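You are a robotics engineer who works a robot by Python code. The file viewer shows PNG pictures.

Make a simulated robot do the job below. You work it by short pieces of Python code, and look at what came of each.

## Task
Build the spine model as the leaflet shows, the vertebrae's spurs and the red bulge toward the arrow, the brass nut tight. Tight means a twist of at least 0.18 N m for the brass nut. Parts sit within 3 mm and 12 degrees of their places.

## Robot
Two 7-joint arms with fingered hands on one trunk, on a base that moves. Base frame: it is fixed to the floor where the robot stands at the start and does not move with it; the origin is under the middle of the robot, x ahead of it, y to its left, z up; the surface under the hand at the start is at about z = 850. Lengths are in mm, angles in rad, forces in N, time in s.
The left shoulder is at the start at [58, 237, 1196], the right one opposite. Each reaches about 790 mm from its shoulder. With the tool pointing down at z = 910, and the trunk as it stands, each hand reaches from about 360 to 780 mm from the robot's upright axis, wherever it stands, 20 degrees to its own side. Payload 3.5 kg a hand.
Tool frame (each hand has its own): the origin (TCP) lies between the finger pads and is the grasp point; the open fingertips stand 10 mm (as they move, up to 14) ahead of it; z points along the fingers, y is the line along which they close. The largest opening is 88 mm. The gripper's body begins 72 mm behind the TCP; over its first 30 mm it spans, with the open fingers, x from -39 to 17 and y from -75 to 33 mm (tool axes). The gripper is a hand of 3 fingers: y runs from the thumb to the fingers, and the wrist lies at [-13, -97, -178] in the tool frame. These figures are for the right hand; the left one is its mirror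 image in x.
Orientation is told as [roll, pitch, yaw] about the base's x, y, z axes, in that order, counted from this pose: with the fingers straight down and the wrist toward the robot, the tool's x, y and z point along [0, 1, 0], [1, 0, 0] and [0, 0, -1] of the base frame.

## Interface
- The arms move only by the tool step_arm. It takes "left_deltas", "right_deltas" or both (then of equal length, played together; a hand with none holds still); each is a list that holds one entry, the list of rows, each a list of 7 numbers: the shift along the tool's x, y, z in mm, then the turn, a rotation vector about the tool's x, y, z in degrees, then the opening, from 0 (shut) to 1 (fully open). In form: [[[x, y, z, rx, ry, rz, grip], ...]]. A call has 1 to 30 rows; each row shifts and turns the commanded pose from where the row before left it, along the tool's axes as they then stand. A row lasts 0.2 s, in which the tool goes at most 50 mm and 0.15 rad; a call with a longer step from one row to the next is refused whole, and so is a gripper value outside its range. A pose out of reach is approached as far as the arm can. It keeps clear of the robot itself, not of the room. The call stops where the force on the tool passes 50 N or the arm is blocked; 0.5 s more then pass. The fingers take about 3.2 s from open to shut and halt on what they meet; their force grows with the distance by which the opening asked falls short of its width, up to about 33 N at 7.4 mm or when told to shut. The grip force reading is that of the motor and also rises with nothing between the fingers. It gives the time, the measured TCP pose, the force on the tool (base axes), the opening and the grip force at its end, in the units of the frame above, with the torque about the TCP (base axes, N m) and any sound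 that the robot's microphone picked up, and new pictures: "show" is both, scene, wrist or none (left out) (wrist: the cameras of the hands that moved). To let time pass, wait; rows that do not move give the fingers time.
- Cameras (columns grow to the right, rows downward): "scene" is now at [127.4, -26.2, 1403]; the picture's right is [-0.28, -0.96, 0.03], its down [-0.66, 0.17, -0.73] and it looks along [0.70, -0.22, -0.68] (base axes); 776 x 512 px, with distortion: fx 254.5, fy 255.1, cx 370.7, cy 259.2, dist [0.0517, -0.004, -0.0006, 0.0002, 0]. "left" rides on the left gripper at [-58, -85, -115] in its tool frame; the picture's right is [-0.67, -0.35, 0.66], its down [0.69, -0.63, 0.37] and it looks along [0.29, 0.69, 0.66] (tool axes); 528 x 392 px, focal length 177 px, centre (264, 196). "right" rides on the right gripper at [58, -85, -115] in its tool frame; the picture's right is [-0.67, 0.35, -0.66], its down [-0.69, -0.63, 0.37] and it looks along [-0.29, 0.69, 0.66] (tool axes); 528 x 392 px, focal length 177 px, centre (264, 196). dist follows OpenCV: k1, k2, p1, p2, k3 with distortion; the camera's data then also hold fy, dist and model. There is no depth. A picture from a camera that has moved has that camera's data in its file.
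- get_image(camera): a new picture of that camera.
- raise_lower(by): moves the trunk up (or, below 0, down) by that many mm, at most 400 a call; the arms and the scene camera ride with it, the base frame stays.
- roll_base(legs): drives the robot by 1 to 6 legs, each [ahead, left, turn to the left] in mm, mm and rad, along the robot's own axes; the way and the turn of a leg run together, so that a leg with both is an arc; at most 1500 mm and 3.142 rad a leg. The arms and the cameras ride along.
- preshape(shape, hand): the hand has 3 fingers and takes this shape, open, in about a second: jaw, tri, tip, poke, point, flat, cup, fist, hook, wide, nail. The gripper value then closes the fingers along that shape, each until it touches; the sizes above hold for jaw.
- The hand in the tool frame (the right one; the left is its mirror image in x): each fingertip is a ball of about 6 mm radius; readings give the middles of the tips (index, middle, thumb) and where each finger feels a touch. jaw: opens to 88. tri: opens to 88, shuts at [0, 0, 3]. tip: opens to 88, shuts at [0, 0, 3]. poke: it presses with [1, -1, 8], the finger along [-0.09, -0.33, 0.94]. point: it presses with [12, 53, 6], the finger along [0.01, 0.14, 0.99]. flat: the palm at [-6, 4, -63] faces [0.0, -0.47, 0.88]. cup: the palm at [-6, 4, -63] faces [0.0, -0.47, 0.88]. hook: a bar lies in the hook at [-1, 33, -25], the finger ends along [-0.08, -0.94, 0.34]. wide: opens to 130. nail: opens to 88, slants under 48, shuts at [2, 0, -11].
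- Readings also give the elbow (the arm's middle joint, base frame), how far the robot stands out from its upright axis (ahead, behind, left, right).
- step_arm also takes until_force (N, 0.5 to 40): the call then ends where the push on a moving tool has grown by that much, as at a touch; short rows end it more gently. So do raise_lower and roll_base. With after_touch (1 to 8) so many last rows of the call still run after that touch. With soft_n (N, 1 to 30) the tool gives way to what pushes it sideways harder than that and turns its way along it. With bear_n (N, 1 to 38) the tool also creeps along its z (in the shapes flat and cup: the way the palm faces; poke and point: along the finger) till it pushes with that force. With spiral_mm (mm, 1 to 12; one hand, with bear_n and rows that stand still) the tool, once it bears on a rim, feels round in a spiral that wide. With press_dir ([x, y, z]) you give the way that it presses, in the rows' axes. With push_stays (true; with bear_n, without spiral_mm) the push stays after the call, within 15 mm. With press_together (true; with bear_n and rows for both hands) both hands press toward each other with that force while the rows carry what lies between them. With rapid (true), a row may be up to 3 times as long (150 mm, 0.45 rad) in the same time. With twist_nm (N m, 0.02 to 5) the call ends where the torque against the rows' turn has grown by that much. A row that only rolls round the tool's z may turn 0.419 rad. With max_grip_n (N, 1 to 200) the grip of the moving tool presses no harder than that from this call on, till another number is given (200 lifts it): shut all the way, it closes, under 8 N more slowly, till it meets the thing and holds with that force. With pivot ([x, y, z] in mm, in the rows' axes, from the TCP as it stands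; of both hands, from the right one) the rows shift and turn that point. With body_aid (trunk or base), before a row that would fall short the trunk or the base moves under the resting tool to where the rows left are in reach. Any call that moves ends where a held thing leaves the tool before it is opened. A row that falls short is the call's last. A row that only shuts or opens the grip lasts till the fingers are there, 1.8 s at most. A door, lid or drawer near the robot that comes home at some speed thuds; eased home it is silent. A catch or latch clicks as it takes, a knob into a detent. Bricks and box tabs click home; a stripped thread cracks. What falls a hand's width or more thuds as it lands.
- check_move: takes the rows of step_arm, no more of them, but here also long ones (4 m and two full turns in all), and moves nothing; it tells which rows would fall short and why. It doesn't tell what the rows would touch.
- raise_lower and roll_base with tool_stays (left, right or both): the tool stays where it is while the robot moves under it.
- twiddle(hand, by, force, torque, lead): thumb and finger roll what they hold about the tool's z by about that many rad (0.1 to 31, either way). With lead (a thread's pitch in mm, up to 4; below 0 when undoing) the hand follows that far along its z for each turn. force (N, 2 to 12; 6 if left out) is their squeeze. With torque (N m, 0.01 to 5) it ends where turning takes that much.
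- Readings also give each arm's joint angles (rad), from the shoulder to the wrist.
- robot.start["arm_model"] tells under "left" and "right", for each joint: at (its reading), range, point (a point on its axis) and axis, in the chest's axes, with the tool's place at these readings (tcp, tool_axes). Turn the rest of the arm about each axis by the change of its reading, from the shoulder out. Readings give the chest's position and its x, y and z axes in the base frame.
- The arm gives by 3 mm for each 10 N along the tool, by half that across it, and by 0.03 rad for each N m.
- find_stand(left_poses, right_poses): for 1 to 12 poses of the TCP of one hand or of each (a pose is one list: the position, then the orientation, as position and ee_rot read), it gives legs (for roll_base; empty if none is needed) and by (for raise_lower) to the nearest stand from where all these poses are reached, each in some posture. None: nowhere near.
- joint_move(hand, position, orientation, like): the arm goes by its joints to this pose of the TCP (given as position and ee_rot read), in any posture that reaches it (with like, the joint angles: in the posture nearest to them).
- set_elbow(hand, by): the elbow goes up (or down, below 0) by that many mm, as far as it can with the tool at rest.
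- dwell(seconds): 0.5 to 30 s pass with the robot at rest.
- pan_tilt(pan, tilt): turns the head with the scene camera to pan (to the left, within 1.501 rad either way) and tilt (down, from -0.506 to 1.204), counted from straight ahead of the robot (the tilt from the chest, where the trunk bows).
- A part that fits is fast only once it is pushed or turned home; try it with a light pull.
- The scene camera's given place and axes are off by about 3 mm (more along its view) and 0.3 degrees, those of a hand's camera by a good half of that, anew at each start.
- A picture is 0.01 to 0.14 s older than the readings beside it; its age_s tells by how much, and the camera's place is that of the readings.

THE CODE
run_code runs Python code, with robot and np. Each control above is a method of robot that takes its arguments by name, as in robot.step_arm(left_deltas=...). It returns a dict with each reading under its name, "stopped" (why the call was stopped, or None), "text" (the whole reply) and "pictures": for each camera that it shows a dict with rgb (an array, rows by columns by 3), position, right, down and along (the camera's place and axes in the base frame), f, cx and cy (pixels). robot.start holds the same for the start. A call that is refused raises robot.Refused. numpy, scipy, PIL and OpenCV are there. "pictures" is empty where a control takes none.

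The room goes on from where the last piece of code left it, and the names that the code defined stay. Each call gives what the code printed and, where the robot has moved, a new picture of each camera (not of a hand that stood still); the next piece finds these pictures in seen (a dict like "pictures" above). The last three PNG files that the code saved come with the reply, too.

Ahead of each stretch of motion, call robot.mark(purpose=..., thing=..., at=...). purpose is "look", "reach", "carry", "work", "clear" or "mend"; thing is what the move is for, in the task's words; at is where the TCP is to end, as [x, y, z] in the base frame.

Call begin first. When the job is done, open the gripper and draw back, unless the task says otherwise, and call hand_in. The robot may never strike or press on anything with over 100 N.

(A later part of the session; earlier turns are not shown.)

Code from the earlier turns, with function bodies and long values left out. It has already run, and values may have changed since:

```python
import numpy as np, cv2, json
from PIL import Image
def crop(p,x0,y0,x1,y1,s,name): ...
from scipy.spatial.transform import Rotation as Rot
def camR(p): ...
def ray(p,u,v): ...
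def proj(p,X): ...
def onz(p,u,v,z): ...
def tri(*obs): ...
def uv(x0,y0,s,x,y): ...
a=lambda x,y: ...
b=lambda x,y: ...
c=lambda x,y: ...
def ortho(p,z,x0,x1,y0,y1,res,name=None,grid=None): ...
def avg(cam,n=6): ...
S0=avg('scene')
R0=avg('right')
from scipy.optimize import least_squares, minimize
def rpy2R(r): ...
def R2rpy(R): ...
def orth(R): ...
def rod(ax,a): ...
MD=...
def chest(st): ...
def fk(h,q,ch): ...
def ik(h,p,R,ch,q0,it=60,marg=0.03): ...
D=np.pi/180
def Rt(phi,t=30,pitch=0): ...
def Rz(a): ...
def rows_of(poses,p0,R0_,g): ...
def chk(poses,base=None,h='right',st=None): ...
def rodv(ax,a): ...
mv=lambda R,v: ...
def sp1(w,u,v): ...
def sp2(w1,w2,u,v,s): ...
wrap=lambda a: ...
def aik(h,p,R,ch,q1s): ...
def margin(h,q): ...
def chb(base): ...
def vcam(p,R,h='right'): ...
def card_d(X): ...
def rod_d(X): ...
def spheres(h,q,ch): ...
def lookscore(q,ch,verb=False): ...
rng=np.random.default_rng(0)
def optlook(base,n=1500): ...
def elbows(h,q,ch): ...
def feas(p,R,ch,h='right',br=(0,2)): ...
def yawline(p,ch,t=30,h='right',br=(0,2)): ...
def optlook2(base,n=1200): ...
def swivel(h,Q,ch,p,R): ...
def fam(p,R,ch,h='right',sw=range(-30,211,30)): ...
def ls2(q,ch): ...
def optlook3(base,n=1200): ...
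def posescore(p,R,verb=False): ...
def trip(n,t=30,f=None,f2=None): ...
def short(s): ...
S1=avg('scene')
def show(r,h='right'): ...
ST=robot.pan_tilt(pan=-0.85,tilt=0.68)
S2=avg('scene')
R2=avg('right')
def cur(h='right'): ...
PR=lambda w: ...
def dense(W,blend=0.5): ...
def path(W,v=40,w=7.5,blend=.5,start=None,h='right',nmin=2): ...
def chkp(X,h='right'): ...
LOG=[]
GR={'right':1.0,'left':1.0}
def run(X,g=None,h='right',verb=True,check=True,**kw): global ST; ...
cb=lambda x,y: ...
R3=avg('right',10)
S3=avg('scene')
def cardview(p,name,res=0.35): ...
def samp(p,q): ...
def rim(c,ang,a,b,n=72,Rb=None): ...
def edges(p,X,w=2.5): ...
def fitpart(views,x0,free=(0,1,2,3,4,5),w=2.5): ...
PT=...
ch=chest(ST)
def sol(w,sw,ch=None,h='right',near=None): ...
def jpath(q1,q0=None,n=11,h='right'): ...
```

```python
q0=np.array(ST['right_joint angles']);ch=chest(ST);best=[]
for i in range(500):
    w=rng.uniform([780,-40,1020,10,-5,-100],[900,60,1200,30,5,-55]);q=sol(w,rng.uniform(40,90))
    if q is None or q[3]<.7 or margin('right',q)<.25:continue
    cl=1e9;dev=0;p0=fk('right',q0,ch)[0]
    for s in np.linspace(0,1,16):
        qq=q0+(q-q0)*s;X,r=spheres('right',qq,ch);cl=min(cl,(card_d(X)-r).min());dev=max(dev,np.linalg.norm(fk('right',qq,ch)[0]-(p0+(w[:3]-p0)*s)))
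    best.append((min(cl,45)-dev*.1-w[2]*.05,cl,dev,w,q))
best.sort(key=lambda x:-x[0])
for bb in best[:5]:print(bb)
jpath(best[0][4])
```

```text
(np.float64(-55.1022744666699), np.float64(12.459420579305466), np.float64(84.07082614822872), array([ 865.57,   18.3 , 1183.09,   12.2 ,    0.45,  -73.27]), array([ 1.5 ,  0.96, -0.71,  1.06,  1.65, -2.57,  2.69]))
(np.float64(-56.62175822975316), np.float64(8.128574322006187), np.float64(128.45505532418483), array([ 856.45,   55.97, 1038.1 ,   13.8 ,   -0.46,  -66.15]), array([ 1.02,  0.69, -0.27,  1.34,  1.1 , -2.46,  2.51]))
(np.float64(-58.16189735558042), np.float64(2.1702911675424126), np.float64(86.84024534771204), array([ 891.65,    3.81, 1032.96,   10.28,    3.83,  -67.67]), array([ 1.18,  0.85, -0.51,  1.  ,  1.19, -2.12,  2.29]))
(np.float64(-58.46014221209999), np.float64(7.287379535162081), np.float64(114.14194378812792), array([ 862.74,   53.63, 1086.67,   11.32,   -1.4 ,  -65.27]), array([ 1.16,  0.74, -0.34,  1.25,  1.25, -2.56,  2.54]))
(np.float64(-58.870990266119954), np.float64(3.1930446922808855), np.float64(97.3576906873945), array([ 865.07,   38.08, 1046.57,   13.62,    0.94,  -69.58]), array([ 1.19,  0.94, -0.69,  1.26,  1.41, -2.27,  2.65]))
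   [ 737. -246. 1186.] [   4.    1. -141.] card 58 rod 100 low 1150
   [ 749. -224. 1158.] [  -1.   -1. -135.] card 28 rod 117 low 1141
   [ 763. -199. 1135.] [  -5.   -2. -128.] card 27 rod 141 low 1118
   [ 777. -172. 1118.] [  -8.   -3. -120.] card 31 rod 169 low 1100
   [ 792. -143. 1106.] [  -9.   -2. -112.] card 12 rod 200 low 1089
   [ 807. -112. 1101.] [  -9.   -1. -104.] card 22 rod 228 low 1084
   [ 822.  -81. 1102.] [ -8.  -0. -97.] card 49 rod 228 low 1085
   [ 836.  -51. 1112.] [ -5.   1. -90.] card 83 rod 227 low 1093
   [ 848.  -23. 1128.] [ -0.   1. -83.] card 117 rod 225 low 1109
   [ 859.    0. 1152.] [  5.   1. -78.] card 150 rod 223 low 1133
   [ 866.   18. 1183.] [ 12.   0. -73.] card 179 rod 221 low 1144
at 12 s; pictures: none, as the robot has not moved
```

```python
p0=fk('right',q0,ch)[0];Rg=Rt(-59,30)
def jc(q):
    cl=1e9
    for s in np.linspace(0,1,14):
        X,r=spheres('right',q0+(q-q0)*s,ch);cl=min(cl,(card_d(X)-r).min())
    p,R,_,_=fk('right',q,ch);sw=swivel('right',q[None],ch,p,R)[0]
    return 5*max(0,45-cl)+.25*np.linalg.norm(p-[860,0,1050])+.5*Rot.from_matrix(R.T@Rg).magnitude()/D+.6*max(0,abs(sw-50)-10),cl,sw
lo=MD['right']['rng'][:,0]+.25;hi=MD['right']['rng'][:,1]-.25;lo[3]=.7
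q=np.array([1.7,.8,-.8,.7,1.4,-2.4,2.6]);s=jc(q)
for i in range(1500):
    q2=np.clip(q+rng.normal(0,1,7)*rng.choice([.02,.07,.15]),lo,hi);s2=jc(q2)
    if s2[0]<s[0]:q,s=q2,s2
print(q,s);jpath(q);qA=q
```

```text
[ 1.81  0.73 -0.74  0.7   1.38 -2.61  2.5 ] (np.float64(75.65489495187379), np.float64(44.97448021943447), np.float64(57.87149154519658))
   [ 737. -246. 1186.] [   4.    1. -141.] card 58 rod 100 low 1150
   [ 754. -219. 1176.] [   1.   -1. -134.] card 46 rod 124 low 1150
   [ 772. -189. 1171.] [  -1.   -2. -126.] card 56 rod 154 low 1150
   [ 790. -157. 1169.] [  -3.   -3. -118.] card 46 rod 188 low 1150
   [ 807. -123. 1172.] [  -4.   -4. -110.] card 47 rod 225 low 1150
   [ 824.  -89. 1180.] [  -3.   -4. -102.] card 73 rod 263 low 1150
   [ 839.  -53. 1193.] [ -2.  -5. -95.] card 111 rod 292 low 1150
   [ 852.  -18. 1211.] [  0.  -6. -88.] card 154 rod 302 low 1150
   [ 862.   15. 1234.] [  3.  -7. -81.] card 198 rod 311 low 1150
   [ 868.   45. 1261.] [  7.  -8. -76.] card 241 rod 320 low 1150
   [ 870.   71. 1292.] [ 12.  -9. -72.] card 281 rod 328 low 1150
at 12 s; pictures: none, as the robot has not moved
```

```python
def jc(q):
    cl=1e9
    for s in np.linspace(0,1,22):
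        X,r=spheres('right',q0+(q-q0)*s,ch);cl=min(cl,(card_d(X)-r).min())
    p,R,_,_=fk('right',q,ch);sw=swivel('right',q[None],ch,p,R)[0]
    return 8*max(0,36-cl)+.5*np.linalg.norm(p-[870,0,1100])+.3*Rot.from_matrix(R.T@Rg).magnitude()/D+.8*max(0,abs(sw-40)-5),cl,sw
lo[3]=.6
q=qA.copy();s=jc(q)
for i in range(2500):
    q2=np.clip(q+rng.normal(0,1,7)*rng.choice([.01,.03,.1]),lo,hi);s2=jc(q2)
    if s2[0]<s[0]:q,s=q2,s2
print(q,s);jpath(q);qA=q
```

```text
[ 1.68  0.67 -0.7   0.6   1.14 -2.61  2.46] (np.float64(82.87267623649592), np.float64(36.0205459749897), np.float64(54.83890091187996))
   [ 737. -246. 1186.] [   4.    1. -141.] card 58 rod 100 low 1150
   [ 752. -222. 1174.] [   1.   -2. -134.] card 42 rod 121 low 1149
   [ 768. -197. 1166.] [  -1.   -5. -127.] card 44 rod 147 low 1146
   [ 784. -170. 1161.] [  -3.   -8. -120.] card 46 rod 177 low 1139
   [ 801. -142. 1159.] [  -4.  -10. -112.] card 35 rod 210 low 1135
   [ 818. -112. 1160.] [  -5.  -11. -105.] card 47 rod 244 low 1136
   [ 834.  -81. 1166.] [ -5. -13. -98.] card 76 rod 279 low 1140
   [ 848.  -51. 1175.] [ -4. -14. -91.] card 111 rod 297 low 1148
   [ 860.  -23. 1188.] [ -2. -15. -86.] card 147 rod 306 low 1148
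   [ 869.    3. 1205.] [  0. -17. -82.] card 181 rod 314 low 1148
   [ 875.   25. 1224.] [  3. -18. -79.] card 212 rod 321 low 1148
at 12 s; pictures: none, as the robot has not moved
```

```python
off=np.array(ST['right_position'])-p0
p,R,_,_=fk('right',qA,ch)
robot.mark(purpose='reach',thing='first plain disc',at=[902,28,861])
L=lambda a:[float(v) for v in a]
ST=robot.joint_move(hand='right',position=L(p+off),orientation=L(R2rpy(R)),like=L(qA));show(ST)
ST=robot.preshape(shape='tip',hand='right');show(ST)
R4=avg('right')
```

```text
stopped: None t 14.5
  right_position [881.9, 26.1, 1220.0]
  right_ee_rot [0.047, -0.312, -1.373]
  right_ft_force [-1.1, -0.1, 0.7]
  right_ft_torque [0.0, 0.02, -0.02]
  right_grip_width 87.7
  right_grip_force 0.1
  right_shape jaw
  right_fingertips [[5.1, 49.6, 2.0], [-8.2, 50.9, 3.2], [0.0, -49.8, 1.1]]
  right_joint angles [1.703, 0.642, -0.679, 0.531, 1.04, -2.529, 2.382]
  right_elbow [572.6, 78.1, 1260.9]
  robot x, y, heading [160.1, 278.7, 0.253]
  chest position [163.5, 277.3, 1189.6]
stopped: None t 15.4
  right_position [881.8, 25.7, 1219.8]
  right_ee_rot [0.047, -0.31, -1.373]
  right_ft_force [0.4, -1.3, -0.1]
  right_ft_torque [-0.02, -0.01, 0.03]
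  right_grip_width 87.9
  right_grip_force 0.0
  right_shape tip
  right_fingertips [[0.3, 49.1, 2.7], [-7.4, -2.7, -35.3], [0.0, -49.8, 1.1]]
  right_joint angles [1.703, 0.642, -0.679, 0.531, 1.042, -2.529, 2.382]
  right_elbow [574.0, 76.7, 1261.5]
  robot x, y, heading [160.1, 278.7, 0.253]
  chest position [163.4, 277.3, 1189.6]
at 15 s; pictures: scene, right
```

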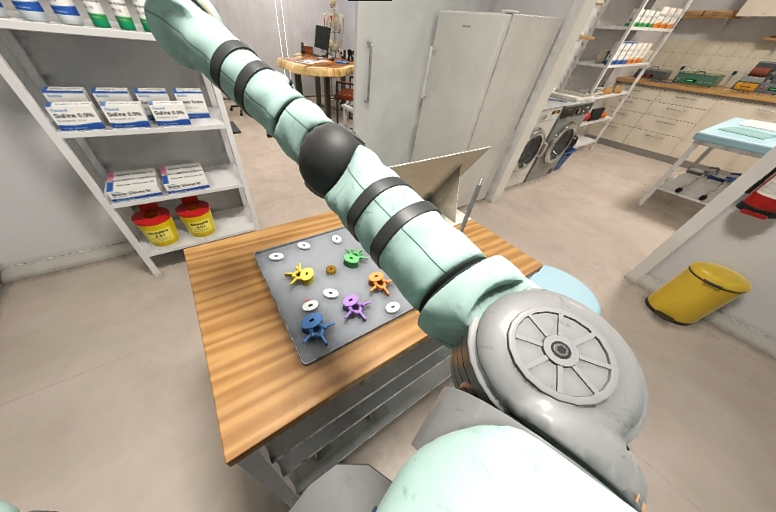

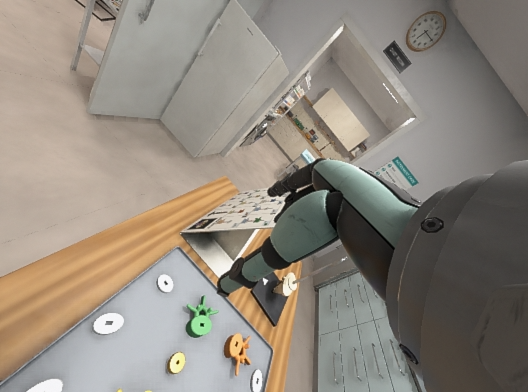

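```python
for n in('dD','dE'):print(n,fitpart([R4],PT[n][:4]+[21,15],(0,1,3,4,5),w=4))
X=path([[890,28,1000,28,0,-60],[901,28,895,30,0,-58]])
print(len(X),chkp(X))
X2=[[901,28,860,30,0,-58],[901,28,950,30,0,-58],[720,-70,1150,30,0,-35],[585,-300,1200,30,0,-12],[585,-300,1080,30,0,-12],[585,-300,965,30,0,-12]]
print(chkp(np.vstack([X,X2])))
```

```text
dD (array([898.42,  20.52, 861.  , -54.06,  20.92,  15.12]), np.float64(0.12130919012391583))
dE (array([875.94, -80.6 , 861.  , -87.52,  17.84,   9.03]), np.float64(0.20541459251281233))
11 every row is in reach
every row is in reach
at 15 s; pictures: scene
```

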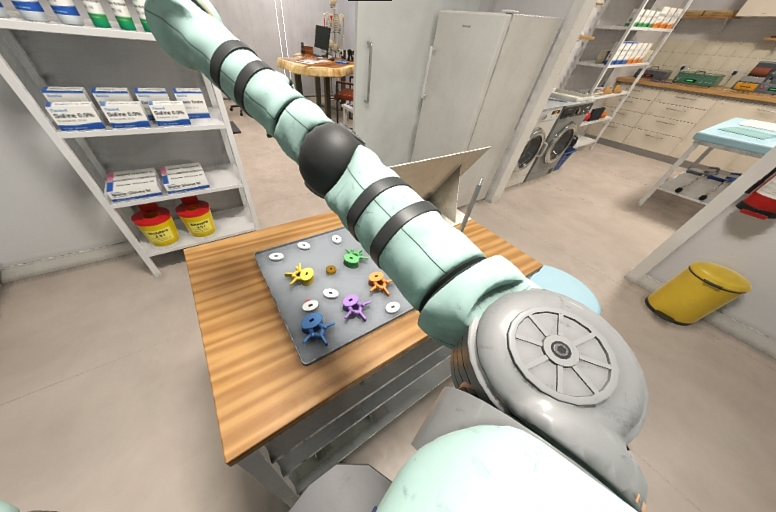

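```python
X=path([[890,27,1000,28,0,-59],[901,26,895,30,0,-56]])
run(X,g=0.5)
R5=avg('right');S5=avg('scene')
crop(R5,160,160,320,300,7,'a.png')
```

```text
stopped: None t 18.6
  right_position [898.9, 24.4, 894.5]
  right_ee_rot [0.524, -0.002, -0.979]
  right_ft_force [0.6, -0.7, -0.2]
  right_ft_torque [0.03, 0.02, -0.02]
  right_grip_width 43.2
  right_grip_force 0.1
  right_shape tip
  right_fingertips [[0.0, 28.2, 3.0], [-8.2, -2.8, -40.2], [0.5, -28.7, 2.7]]
  right_joint angles [0.799, 0.885, -0.588, 1.257, 0.75, -1.353, 2.265]
  right_elbow [506.0, -84.0, 1059.9]
  right joints allow a turn about the tool's z of [1.047, -2.094]
  robot x, y, heading [160.1, 278.7, 0.253]
  chest position [163.4, 275.2, 1188.9]
at 19 s; pictures: scene, right, a.png
```

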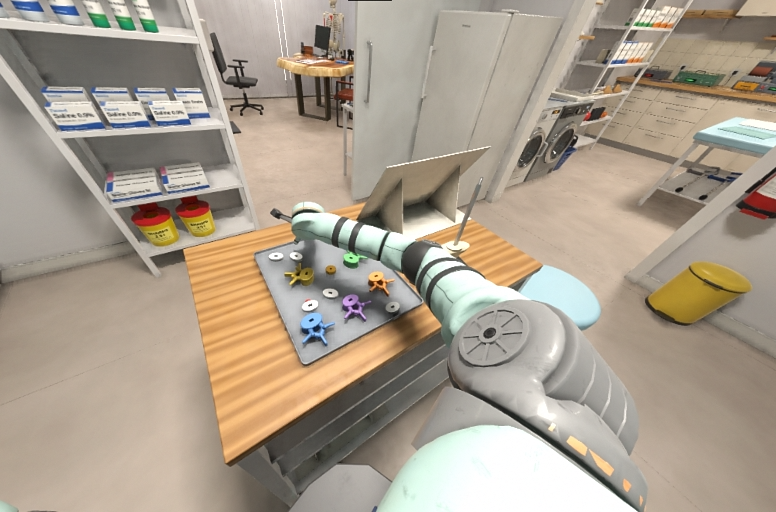

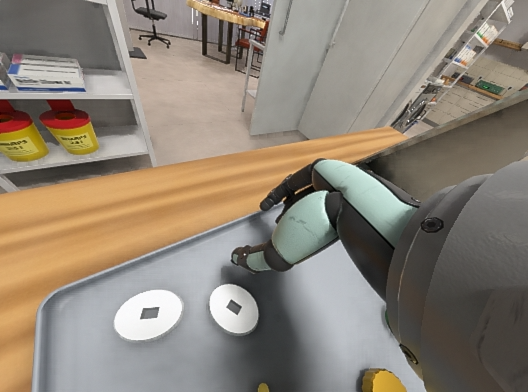

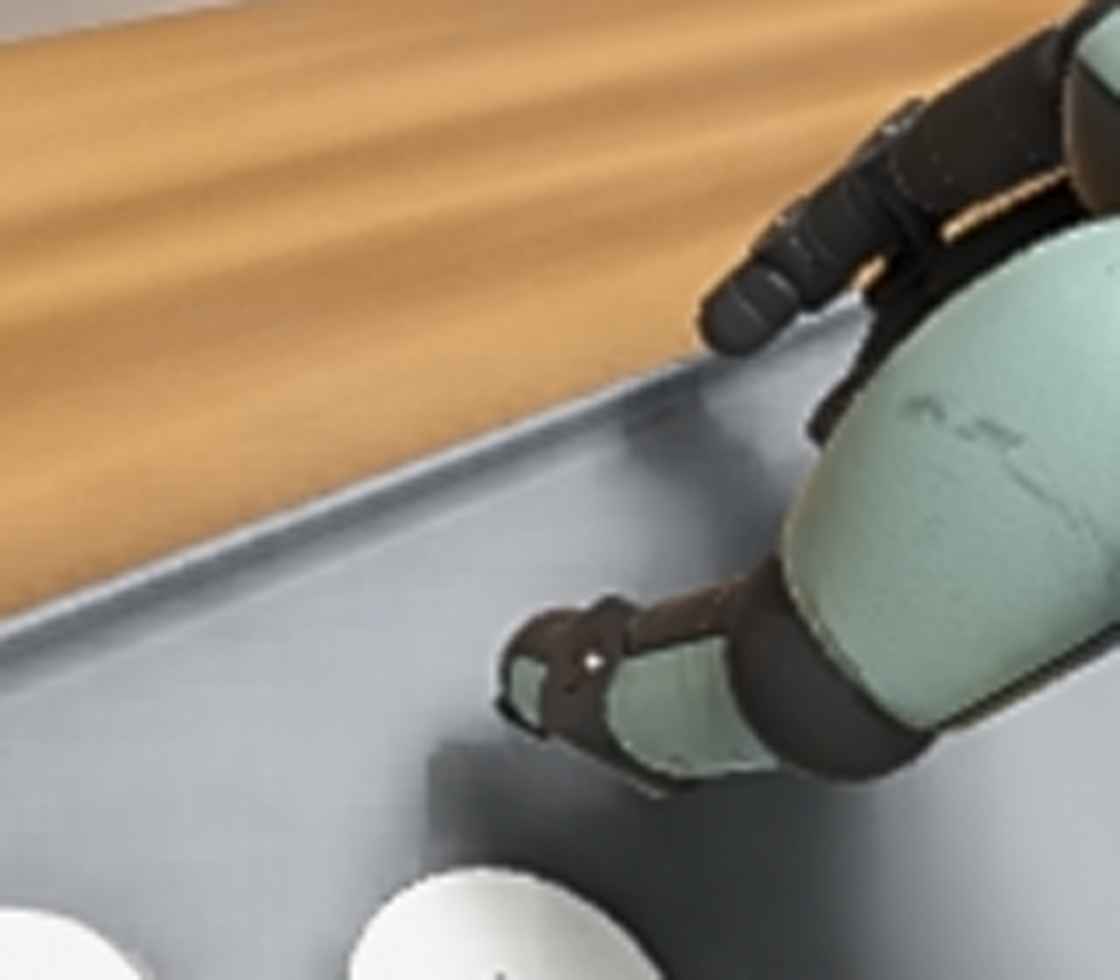

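```python
print(ST['text'][-900:])
print(proj(R5,[[901,27,861],[893,119,861]]))
for q in((234,309),(149,314)):
    c0=onz(R5,*q,861);print(c0)
    res=[fitpart([R5],list(c0)+[an,21,15],(0,1,2,3),w=5) for an in range(-90,90,30)];res.sort(key=lambda r:r[1]);print(res[0])
print(onz(S5,295.5,256,861))
crop(R5,100,230,290,350,7,'a.png')
im=np.hstack([p['rgb'][200:300,250:370] for p in(S3,S5)]);crop(im,0,0,240,100,7,'b.png')
```

```text
, 2.1], [9.0, 49.4, 2.4], [0.6, -49.6, 0.8]]
left_joint angles: [1.138, -0.267, 0.445, 1.887, 0.726, -2.787, 0.937]
left_elbow: [416.0, 462.7, 1046.3]
right_position: [898.9, 24.4, 894.5]
right_ee_rot: [0.524, -0.002, -0.979]
right_ft_force: [0.6, -0.7, -0.2]
right_ft_torque: [0.03, 0.02, -0.02]
right_grip_width: 43.2
right_grip_force: 0.1
right_shape: tip
right_fingertips: [[0.0, 28.2, 3.0], [-8.2, -2.8, -40.2], [0.5, -28.7, 2.7]]
right_joint angles: [0.799, 0.885, -0.588, 1.257, 0.75, -1.353, 2.265]
right_elbow: [506.0, -84.0, 1059.9]
right joints allow a turn about the tool's z of: [1.047, -2.094]
trunk travel left (down, up): [-265.0, 190.0]
robot x, y, heading: [160.1, 278.7, 0.253]
stands out: [675.0, 264.0, 317.0, 509.0]
chest position: [163.4, 275.2, 1188.9]
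chest axes: [[0.9639, 0.2466, -0.1002], [-0.2477, 0.9688, 0.0013], [0.0974, 0.0235, 0.995]]
head pan, tilt: [-0.848, 0.679]
[[246.44 246.12]
 [139.99 314.16]]
[860.65  62.82 861.  ]
(array([862.39,  61.89, 859.61, -62.63,  21.  ,  15.  ]), np.float64(0.1260066397995044))
[890.  114.2 861. ]
(array([891.26, 113.95, 859.21, -28.24,  21.  ,  15.  ]), np.float64(0.09552997841392295))
[864.47  69.15 861.  ]
at 19 s; pictures: a.png, b.png
```

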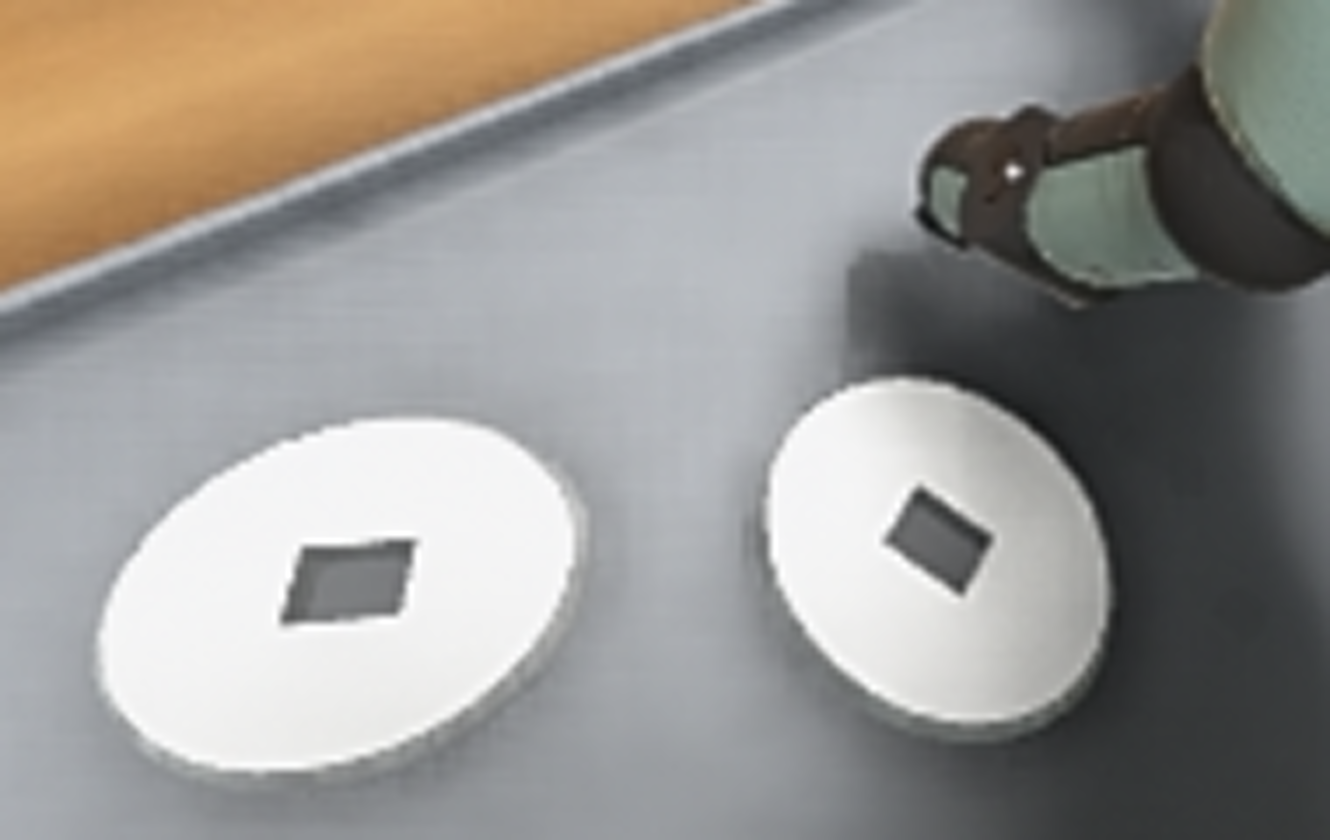

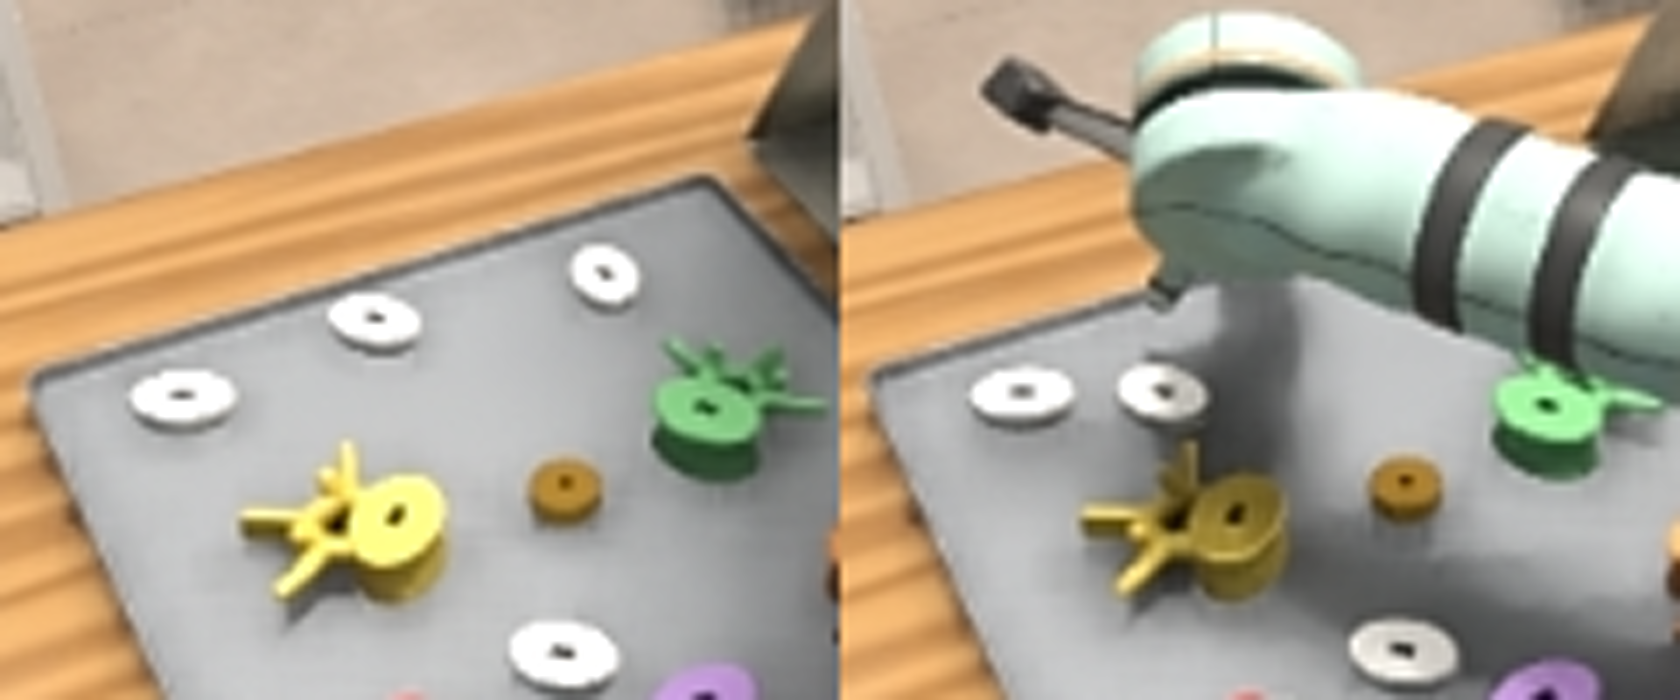

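```python
def over(p,curves,box,s,name,pts=()):
    x0,y0,x1,y1=box;im=cv2.resize(p['rgb'][y0:y1,x0:x1],None,fx=s,fy=s,interpolation=cv2.INTER_CUBIC)
    cols=[(255,0,0),(0,200,0),(0,0,255),(255,0,255),(255,160,0),(0,200,200)]
    for i,C in enumerate(curves):
        q=(proj(p,C)-[x0,y0]+.5)*s-.5
        for a_ in q:cv2.circle(im,(int(round(a_[0])),int(round(a_[1]))),1,cols[i%6],-1)
    for a_ in pts:
        q=(proj(p,a_)[0]-[x0,y0]+.5)*s-.5;cv2.drawMarker(im,(int(round(q[0])),int(round(q[1]))),(255,0,0),0,10,1)
    if name:Image.fromarray(im).save(name)
    return im
for cs,z in (([(920,487),(993,535),(963,596),(885,541)],859.6),([(301,547),(417,539),(402,613),(280,626)],859.2)):
    C=np.array([onz(R5,*uv(100,230,7,*c_),z) for c_ in cs]);e=np.roll(C,-1,0)-C;print(C.mean(0),np.linalg.norm(e,axis=1),np.arctan2(e[:,1],e[:,0])/D)
cu=[]
for dz in(0,4,8):cu.append(np.vstack([rim([862.39,61.89,859.6-dz],-62.6,21,15),rim([891.26,113.95,859.2-dz],-28.2,21,15)]))
pT,RT=PR(cur())
over(R5,cu,(105,190,285,350),8,'a.png',[pT+RT@np.array(t) for t in ST['right_fingertips']])
```

```text
[862.26  61.86 859.6 ] [ 9.9   6.6  10.45  6.39] [-151.44  119.65   27.32  -65.22]
[891.18 113.86 859.2 ] [10.7   6.5  10.77  6.75] [-118.72  153.7    62.63  -27.  ]
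at 19 s; pictures: a.png
```

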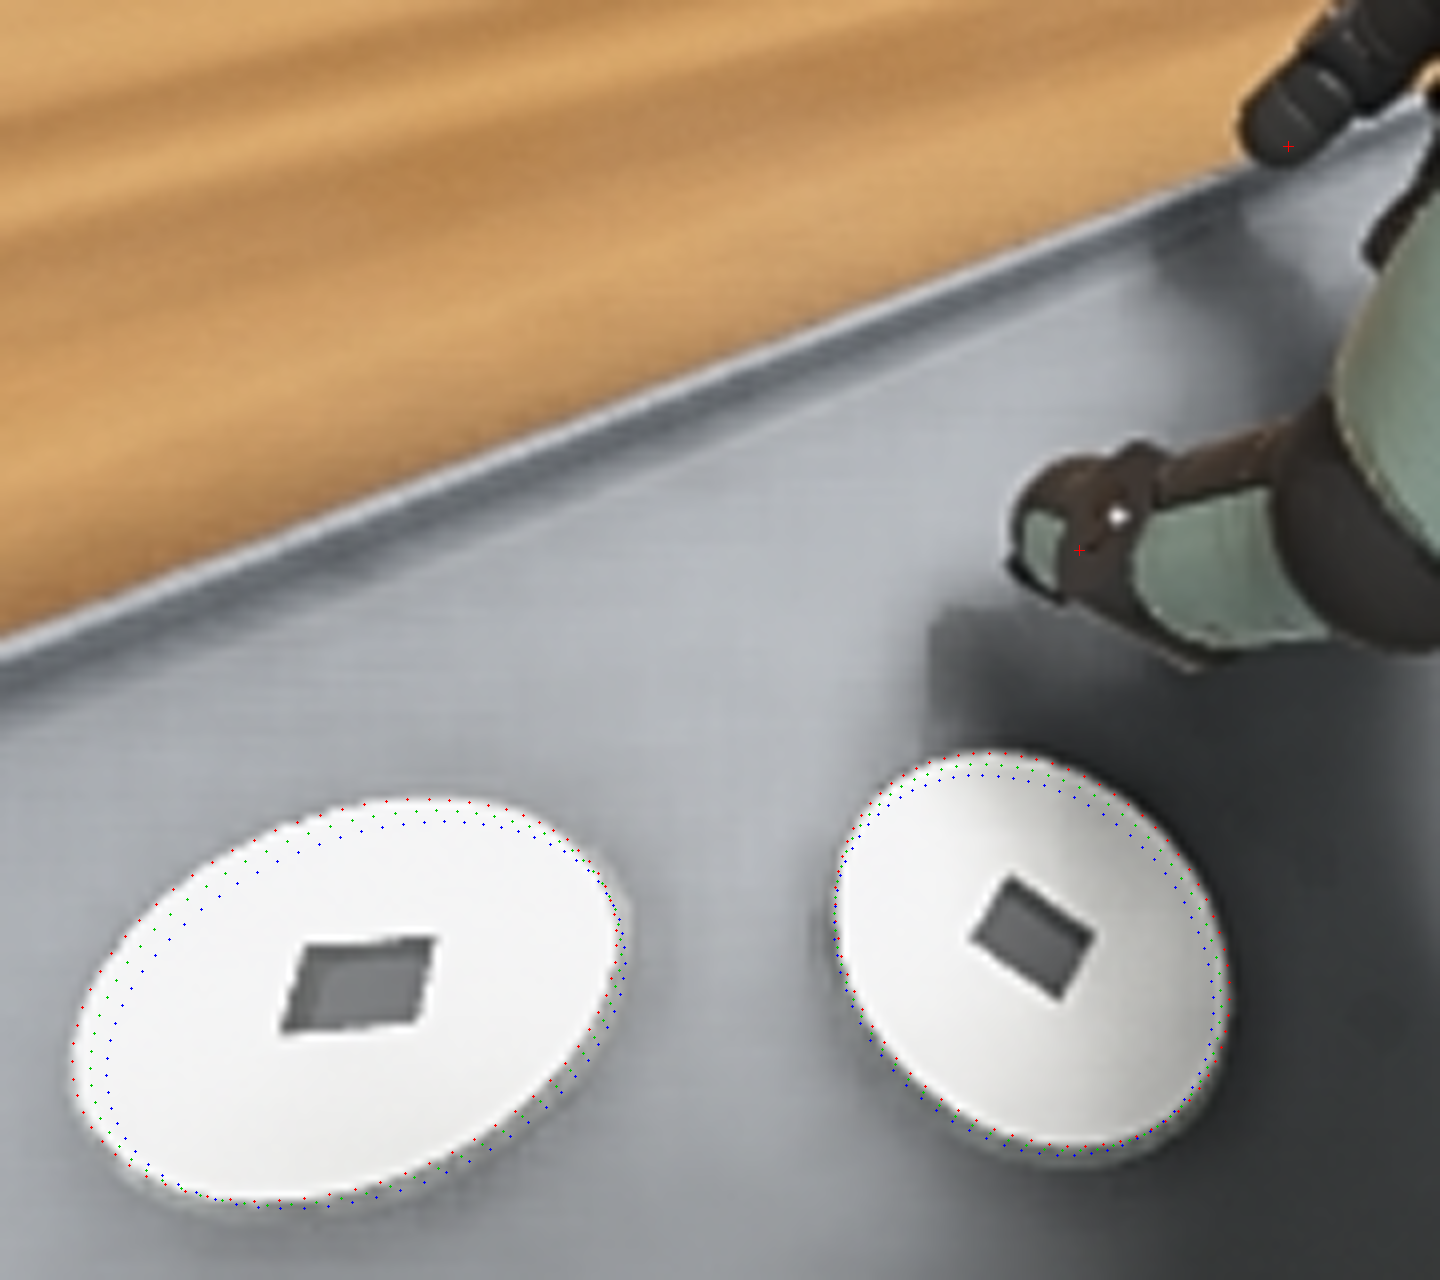

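```python
OBS=[]  # (cam kind, picture, name, uv)
PT.update(yellow=[764.5,76,879,51,24.3,17.4],green=[758.5,-63,879,-64,25,17.8],blue=[620,126,879,183,25.5,18.3],purple=[624,18,879,185,22,15.3],orange=[660,-86,879,178,23.2,16.4],
  dA=[559,-72,861,4,21,15],dR=[673.5,107,861,-4,21,15],dB=[683.5,45,861,-46,21,15],dC=[892.5,118,861,-28,21,15],dD=[901.5,27,861,-56,21,15],dE=[882,-78,861,-99,21,15])
def addobs(kind,p,n,x0=None,w=3):
    x,e=fitpart([p],PT[n] if x0 is None else list(x0)+PT[n][2:],(0,1,2),w=w)
    if e<.2:OBS.append((kind,p,n,proj(p,x[:3])[0]))
    else:print('skip',n,e)
for kind,p,ns in[('R',R0,list(PT)),('R',R2,['blue','purple','orange','yellow','dR','dB','dC','dD']),('S',S0,list(PT)),('S',S2,list(PT)),('S',S1,['purple','orange','yellow','green','dA','dB','dC','dD'])]:
    for n in ns:addobs(kind,p,n)
addobs('R',R3,'purple',(619,11.4));addobs('R',R3,'dA',(554.6,-78));addobs('R',R4,'dD',(898.4,20.5));addobs('R',R5,'dC',(890.2,114))
OBS+=[('R',R3,'orange',uv(140,190,6,529,833)),('R',R3,'green',uv(140,190,6,256,1125)),('R',R3,'foot',uv(140,190,6,628,165))]
OBS+=[('S',S0,'tip',b(551,232)[1:]),('R',R0,'tip',uv(120,80,5,738,438)),('S',S2,'tip',cb(652,100)[1:])]
def corr(p,d):
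    q=dict(p);Rc=camR(p);q['position']=np.array(p['position'])+Rc@d[:3];Rn=Rc@Rot.from_rotvec(d[3:6]*D).as_matrix();q['right'],q['down'],q['along']=Rn.T;return q
OBS=[o for o in OBS if o[2]!='foot']
FIX=[('R',R5,pT+RT@np.array(ST['right_fingertips'][0]),uv(105,190,8,1280,128),1.0)]
def bundle(verb=True):
    names=sorted({o[2] for o in OBS});X0=np.array([PT[n][:3] if n in PT else {'tip':[585,-300,1160],'sh':[585,-300,1142]}.get(n,[585,-300,960]) for n in names],float)
    def f(x):
        X=x[12:].reshape(-1,3);r=[x[:3]/1.8,x[3:6]/.2,x[6:9]/3,x[9:12]/.3]
        for k,p,n,u in OBS:r.append((proj(corr(p,x[:6] if k=='R' else x[6:12]),X[names.index(n)])[0]-u)/.35)
        for k,p,Xw,u,sg in FIX:r.append((proj(corr(p,x[:6] if k=='R' else x[6:12]),Xw)[0]-u)/sg)
        return np.concatenate(r)
    r=least_squares(f,np.r_[np.zeros(12),X0.ravel()],loss='soft_l1',f_scale=2)
    if verb:
        print(r.x[:6],r.x[6:12],'rms px',np.sqrt(np.mean(r.fun[12:]**2))*.35)
        for n,X in zip(names,r.x[12:].reshape(-1,3)):print(n,X)
        e=r.fun[12:].reshape(-1,2)*.35
        print([(o[0],o[2],np.round(ee,1)) for o,ee in zip(OBS,e) if np.hypot(*ee)>.6],e[len(OBS):]/.35)
    return r.x[:6],r.x[6:12],dict(zip(names,r.x[12:].reshape(-1,3)))
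dRc,dSc,XB=bundle()
```

```text
skip blue 0.28256828849861937
skip blue 0.24827984655448487
skip purple 0.206810725137634
skip purple 0.23686625979309134
skip orange 0.20150452599755017
skip purple 0.2108919826629915
[ 0.09  1.82 -1.41 -0.28  0.11  0.04] [ 1.99 -1.26  7.05 -0.05  0.12  0.01] rms px 0.105440455745317
blue [618.   122.67 880.73]
dA [557.52 -74.   864.36]
dB [680.3   41.8  864.55]
dC [886.91 114.37 865.54]
dD [896.08  24.47 865.42]
dE [875.35 -82.11 865.24]
dR [670.77 103.58 863.94]
green [754.98 -66.45 881.02]
orange [656.62 -89.17 881.03]
purple [621.89  15.36 880.91]
tip [ 586.55 -303.11 1157.96]
yellow [761.52  72.1  880.79]
[] [[ 0.56 -0.56]]
at 19 s; pictures: none, as the robot has not moved
```

```python
def bundle(verb=True):
    names=sorted({o[2] for o in OBS});X0=np.array([PT[n][:3] if n in PT else {'tip':[585,-300,1160],'sh':[585,-300,1142]}.get(n,[585,-300,960]) for n in names],float)
    di=[i for i,n in enumerate(names) if n[0]=='d'];vi=[i for i,n in enumerate(names) if n in('blue','green','yellow','orange','purple')]
    def f(x):
        X=x[12:].reshape(-1,3);r=[x[:3]/1.8,x[3:6]/.2,x[6:9]/[3,3,7],x[9:12]/.3]
        for k,p,n,u in OBS:r.append((proj(corr(p,x[:6] if k=='R' else x[6:12]),X[names.index(n)])[0]-u)/.25)
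        for k,p,Xw,u,sg in FIX:r.append((proj(corr(p,x[:6] if k=='R' else x[6:12]),Xw)[0]-u)/sg)
        r+=[(X[di,2]-X[di,2].mean())/.1,(X[vi,2]-X[vi,2].mean())/.5]
        return np.concatenate(r)
    r=least_squares(f,np.r_[np.zeros(12),X0.ravel()],loss='soft_l1',f_scale=2)
    if verb:
        sd=np.sqrt(np.diag(np.linalg.inv(r.jac.T@r.jac)))
        print(r.x[:6],sd[:6],r.x[6:12],'rms px',np.sqrt(np.mean(r.fun[12:12+2*len(OBS)]**2))*.25)
        for n,X,s_ in zip(names,r.x[12:].reshape(-1,3),sd[12:].reshape(-1,3)):print(n,X,s_)
        e=r.fun[12:12+2*len(OBS)+2*len(FIX)].reshape(-1,2)*.25
        print([(o[0],o[2],np.round(ee,1)) for o,ee in zip(OBS,e) if np.hypot(*ee)>.6],e[len(OBS):]/.25)
    return r.x[:6],r.x[6:12],dict(zip(names,r.x[12:].reshape(-1,3)))
PT['dD2']=[861,62.5,861,-62.6,21,15]
addobs('R',R5,'dD2');addobs('S',S5,'dD2',(864,68))
dRc,dSc,XB=bundle()
cR=lambda p:corr(p,dRc);cS=lambda p:corr(p,dSc)
for p,n in[(R5,'dD2'),(R5,'dC'),(R4,'dD'),(R2,'dB'),(R2,'dR'),(R3,'dA')]:print(n,fitpart([cR(p)],list(XB[n])+PT[n][3:],(0,1,3,4,5)))
```

```text
[-0.07  1.83 -0.75 -0.33  0.06  0.04] [0.45 0.63 0.82 0.05 0.07 0.04] [ 2.   -2.16  7.81 -0.18  0.12  0.03] rms px 0.10670906961610173
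blue [617.9  122.68 880.1 ] [0.39 0.43 0.91]
dA [557.44 -73.95 863.85] [0.36 0.3  0.83]
dB [680.14  41.82 863.85] [0.37 0.32 0.83]
dC [887.54 114.51 863.86] [0.45 0.37 0.84]
dD [896.26  24.3  863.87] [0.39 0.36 0.83]
dD2 [859.55  64.2  863.86] [0.41 0.39 0.84]
dE [875.4  -82.13 863.86] [0.84 0.57 0.84]
dR [670.47 103.43 863.84] [0.39 0.35 0.83]
green [755.06 -66.4  880.08] [0.34 0.31 0.79]
orange [656.57 -89.16 880.11] [0.29 0.31 0.84]
purple [621.8   15.36 880.14] [0.36 0.35 0.86]
tip [ 586.8  -303.19 1157.07] [0.86 0.64 1.  ]
yellow [761.38  72.11 879.96] [0.51 0.34 0.86]
[] [[ 0.9  -0.67]]
dD2 (array([859.52,  64.18, 863.86, -62.71,  20.19,  14.64]), np.float64(0.09140812371752376))
dC (array([887.53, 114.53, 863.86, -28.42,  20.23,  14.56]), np.float64(0.10326838938033439))
dD (array([896.1 ,  24.32, 863.87, -54.4 ,  20.72,  14.95]), np.float64(0.10581072114794943))
dB (array([680.27,  41.55, 863.85, -45.88,  20.83,  15.04]), np.float64(0.10056825909838141))
dR (array([670.6 , 103.46, 863.84,  -4.59,  20.47,  15.05]), np.float64(0.10196078435080873))
dA (array([558.28, -74.62, 863.85,   4.43,  20.59,  15.2 ]), np.float64(0.09454261153693053))
at 19 s; pictures: none, as the robot has not moved
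```

```python
def tcp_for(c,t,f,off=(0.25,-0.25,2.85),pitch=0):
    return np.r_[np.array(c,float)-Rt(f,t,pitch)@np.array(off),t,pitch,f]
up=lambda w,dz:np.array(w,float)+[0,0,dz,0,0,0]
wg=tcp_for([859.5,64.2,862],30,-62.7)
robot.mark(purpose='reach',thing='first plain disc',at=L(wg[:3]))
run(path([up(wg,24),up(wg,8)],v=20,w=4),verb=False);print(cur())
R6=avg('right',4)
print(fitpart([cR(R6)],[859.5,64.2,863.86,-62.7,20.2,14.6],(0,1,3)))
pT,RT=PR(cur())
over(cR(R6),[rim([859.5,64.2,863.86],-62.7,20.2,14.6)],(195,175,315,285),8,'a.png',[pT+RT@np.array(t) for t in ST['right_fingertips']])
```

```text
[859.2   64.5  873.9   30.08   0.17 -62.22]
(array([859.75,  63.3 , 863.86, -60.34,  20.2 ,  14.6 ]), np.float64(0.14809887458989865))
at 20 s; pictures: scene, right, a.png
```

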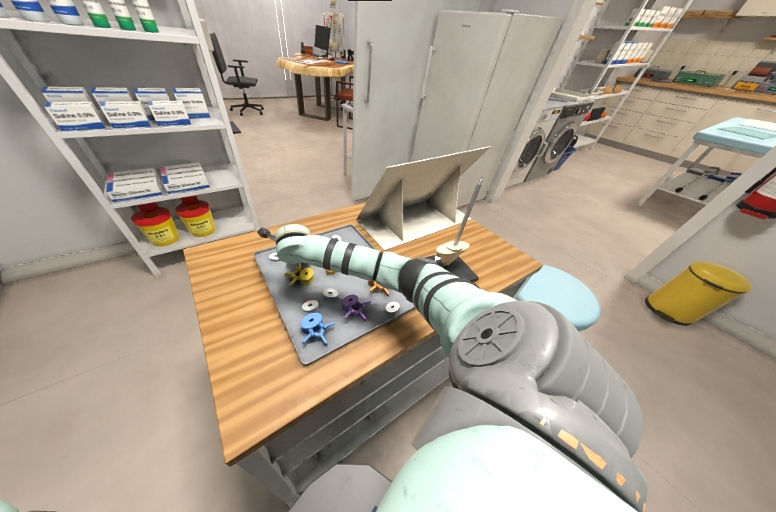

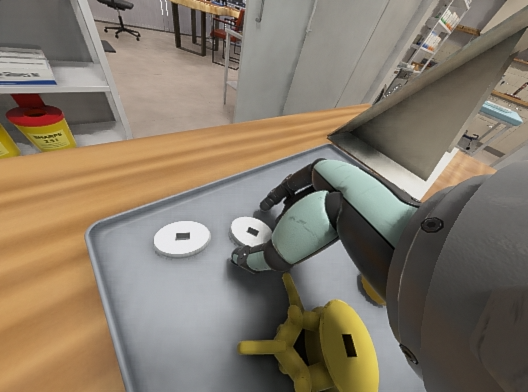

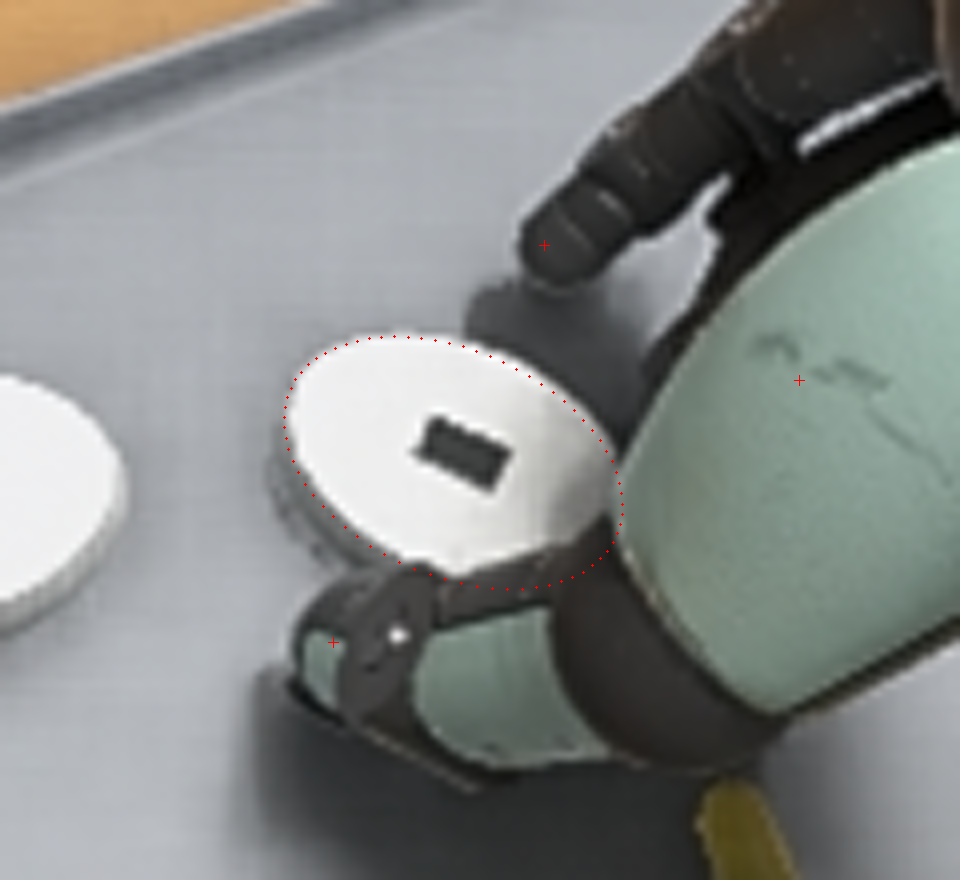

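```python
OBS.append(('R',R6,'dD2',uv(195,175,8,462,455)));addobs('R',R6,'dC',(890,114))
dRc,dSc,XB=bundle(False);print(dRc,XB['dD2'],XB['tip'])
def line(w1,step):
    c0=cur();w1=np.array(w1,float);n=max(1,int(np.ceil(np.linalg.norm(w1[:3]-c0[:3])/step)));return np.array([c0+(w1-c0)*(i+1)/n for i in range(n)])
wg=tcp_for([*XB['dD2'][:2],859],30,-62.7)
run(line(wg,1.2),until_force=2.5)
print(ST['text'][:300])
```

```text
[-0.15  2.34 -0.88 -0.27  0.08  0.05] [859.01  64.28 864.26] [ 586.63 -303.32 1157.15]
stopped: stopped in row 11 (right hand): the force on the tool changed by as much as was asked; the commanded pose now lies on the row's line, as far along as the tool got t 23.1
  right_position [857.0, 62.9, 863.8]
  right_ee_rot [0.526, 0.008, -1.096]
  right_ft_force [0.7, 0.8, 0.8]
  right_ft_torque [0.09, -0.01, -0.02]
  right_grip_width 44.1
  right_grip_force 0.1
  right_shape tip
  right_fingertips [[0.0, 28.2, 3.0], [-8.2, -2.8, -40.2], [0.5, -28.7, 2.7]]
  right_touch [None, None, [-3.4, -31.2, 9.3]]
  right_joint angles [0.721, 0.789, -0.597, 1.4, 0.677, -1.597, 2.567]
  right_elbow [491.0, -71.0, 1027.1]
  right joints allow a turn about the tool's z of [1.222, -2.967]
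  robot x, y, heading [160.1, 278.7, 0.253]
  chest position [162.4, 275.2, 1190.0]
  stopped in row 11 (right hand) the force on the tool changed by as much as was asked; the commanded pose now lies on the row's line, as far along as the tool got
time_s: 23.1
left_position: [635.9, 570.3, 1105.0]
left_ee_rot: [0.004, 0.0, 0.25]
left_ft_force: [0.1, 0.1, 0.8]
left_ft_torque: [0.01, 0.0, 0.02]
left_grip_width: 87.9
left_grip_force: 0.1
left_shape: jaw
left_fingertips: [[-4.4, 49.7, 2.1], [9.0, 49.4, 2.4], [0.6, -49.6, 0.8]]
left_joint angles:
at 23 s; pictures: scene, right
```

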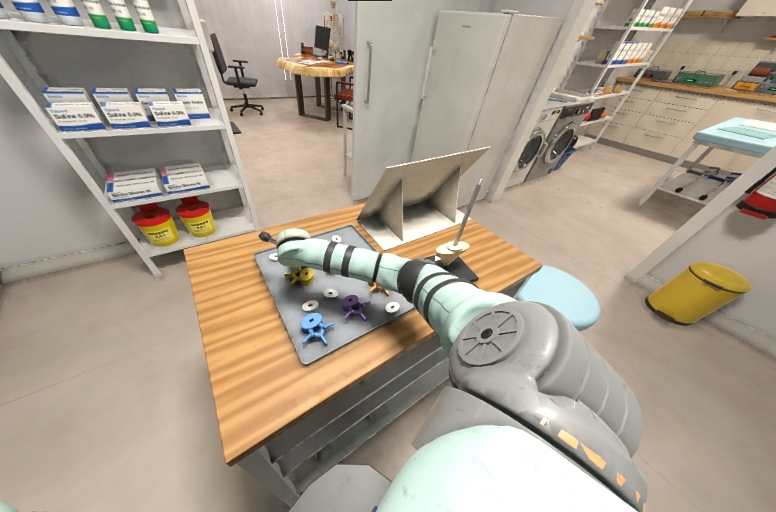

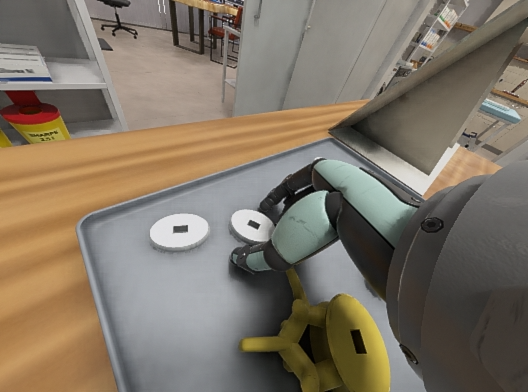

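```python
def grip(g,n=1,h='right',verb=True,**kw):
    global ST
    ST=robot.step_arm(**{h+'_deltas':[[[0,0,0,0,0,0,float(g)]]*n]},**kw);GR[h]=g;LOG.append(ST)
    if verb:show(ST,h)
R7=avg('right',4);addobs('R',R7,'dC',(890,114))
grip(0,2,max_grip_n=7)
R8=avg('right',4)
pT,RT=PR(cur())
over(cR(R8),[rim(XB['dD2'],-62.7,20.2,14.6)],(205,175,305,275),9,'a.png',[pT+RT@np.array(t) for t in ST['right_fingertips']])
```

```text
stopped: None t 25.0
  right_position [856.7, 62.8, 864.3]
  right_ee_rot [0.526, 0.006, -1.096]
  right_ft_force [-0.5, -0.6, 3.1]
  right_mean force [-0.28, 0.03, 2.25]
  right_ft_torque [-0.01, -0.01, 0.01]
  right_grip_width 23.4
  right_grip_force 6.7
  right_shape tip
  right_fingertips [[-0.7, 17.8, 4.0], [-6.7, -3.2, -44.8], [0.6, -21.2, 3.4]]
  right_touch [[-1.2, 14.7, 5.6], None, [-0.2, -17.4, 3.7]]
  right_joint angles [0.721, 0.789, -0.597, 1.4, 0.675, -1.597, 2.567]
  right_elbow [491.0, -71.0, 1027.1]
  right joints allow a turn about the tool's z of [1.222, -2.967]
  robot x, y, heading [160.1, 278.7, 0.253]
  chest position [162.0, 275.2, 1190.1]
at 25 s; pictures: scene, right, a.png
```

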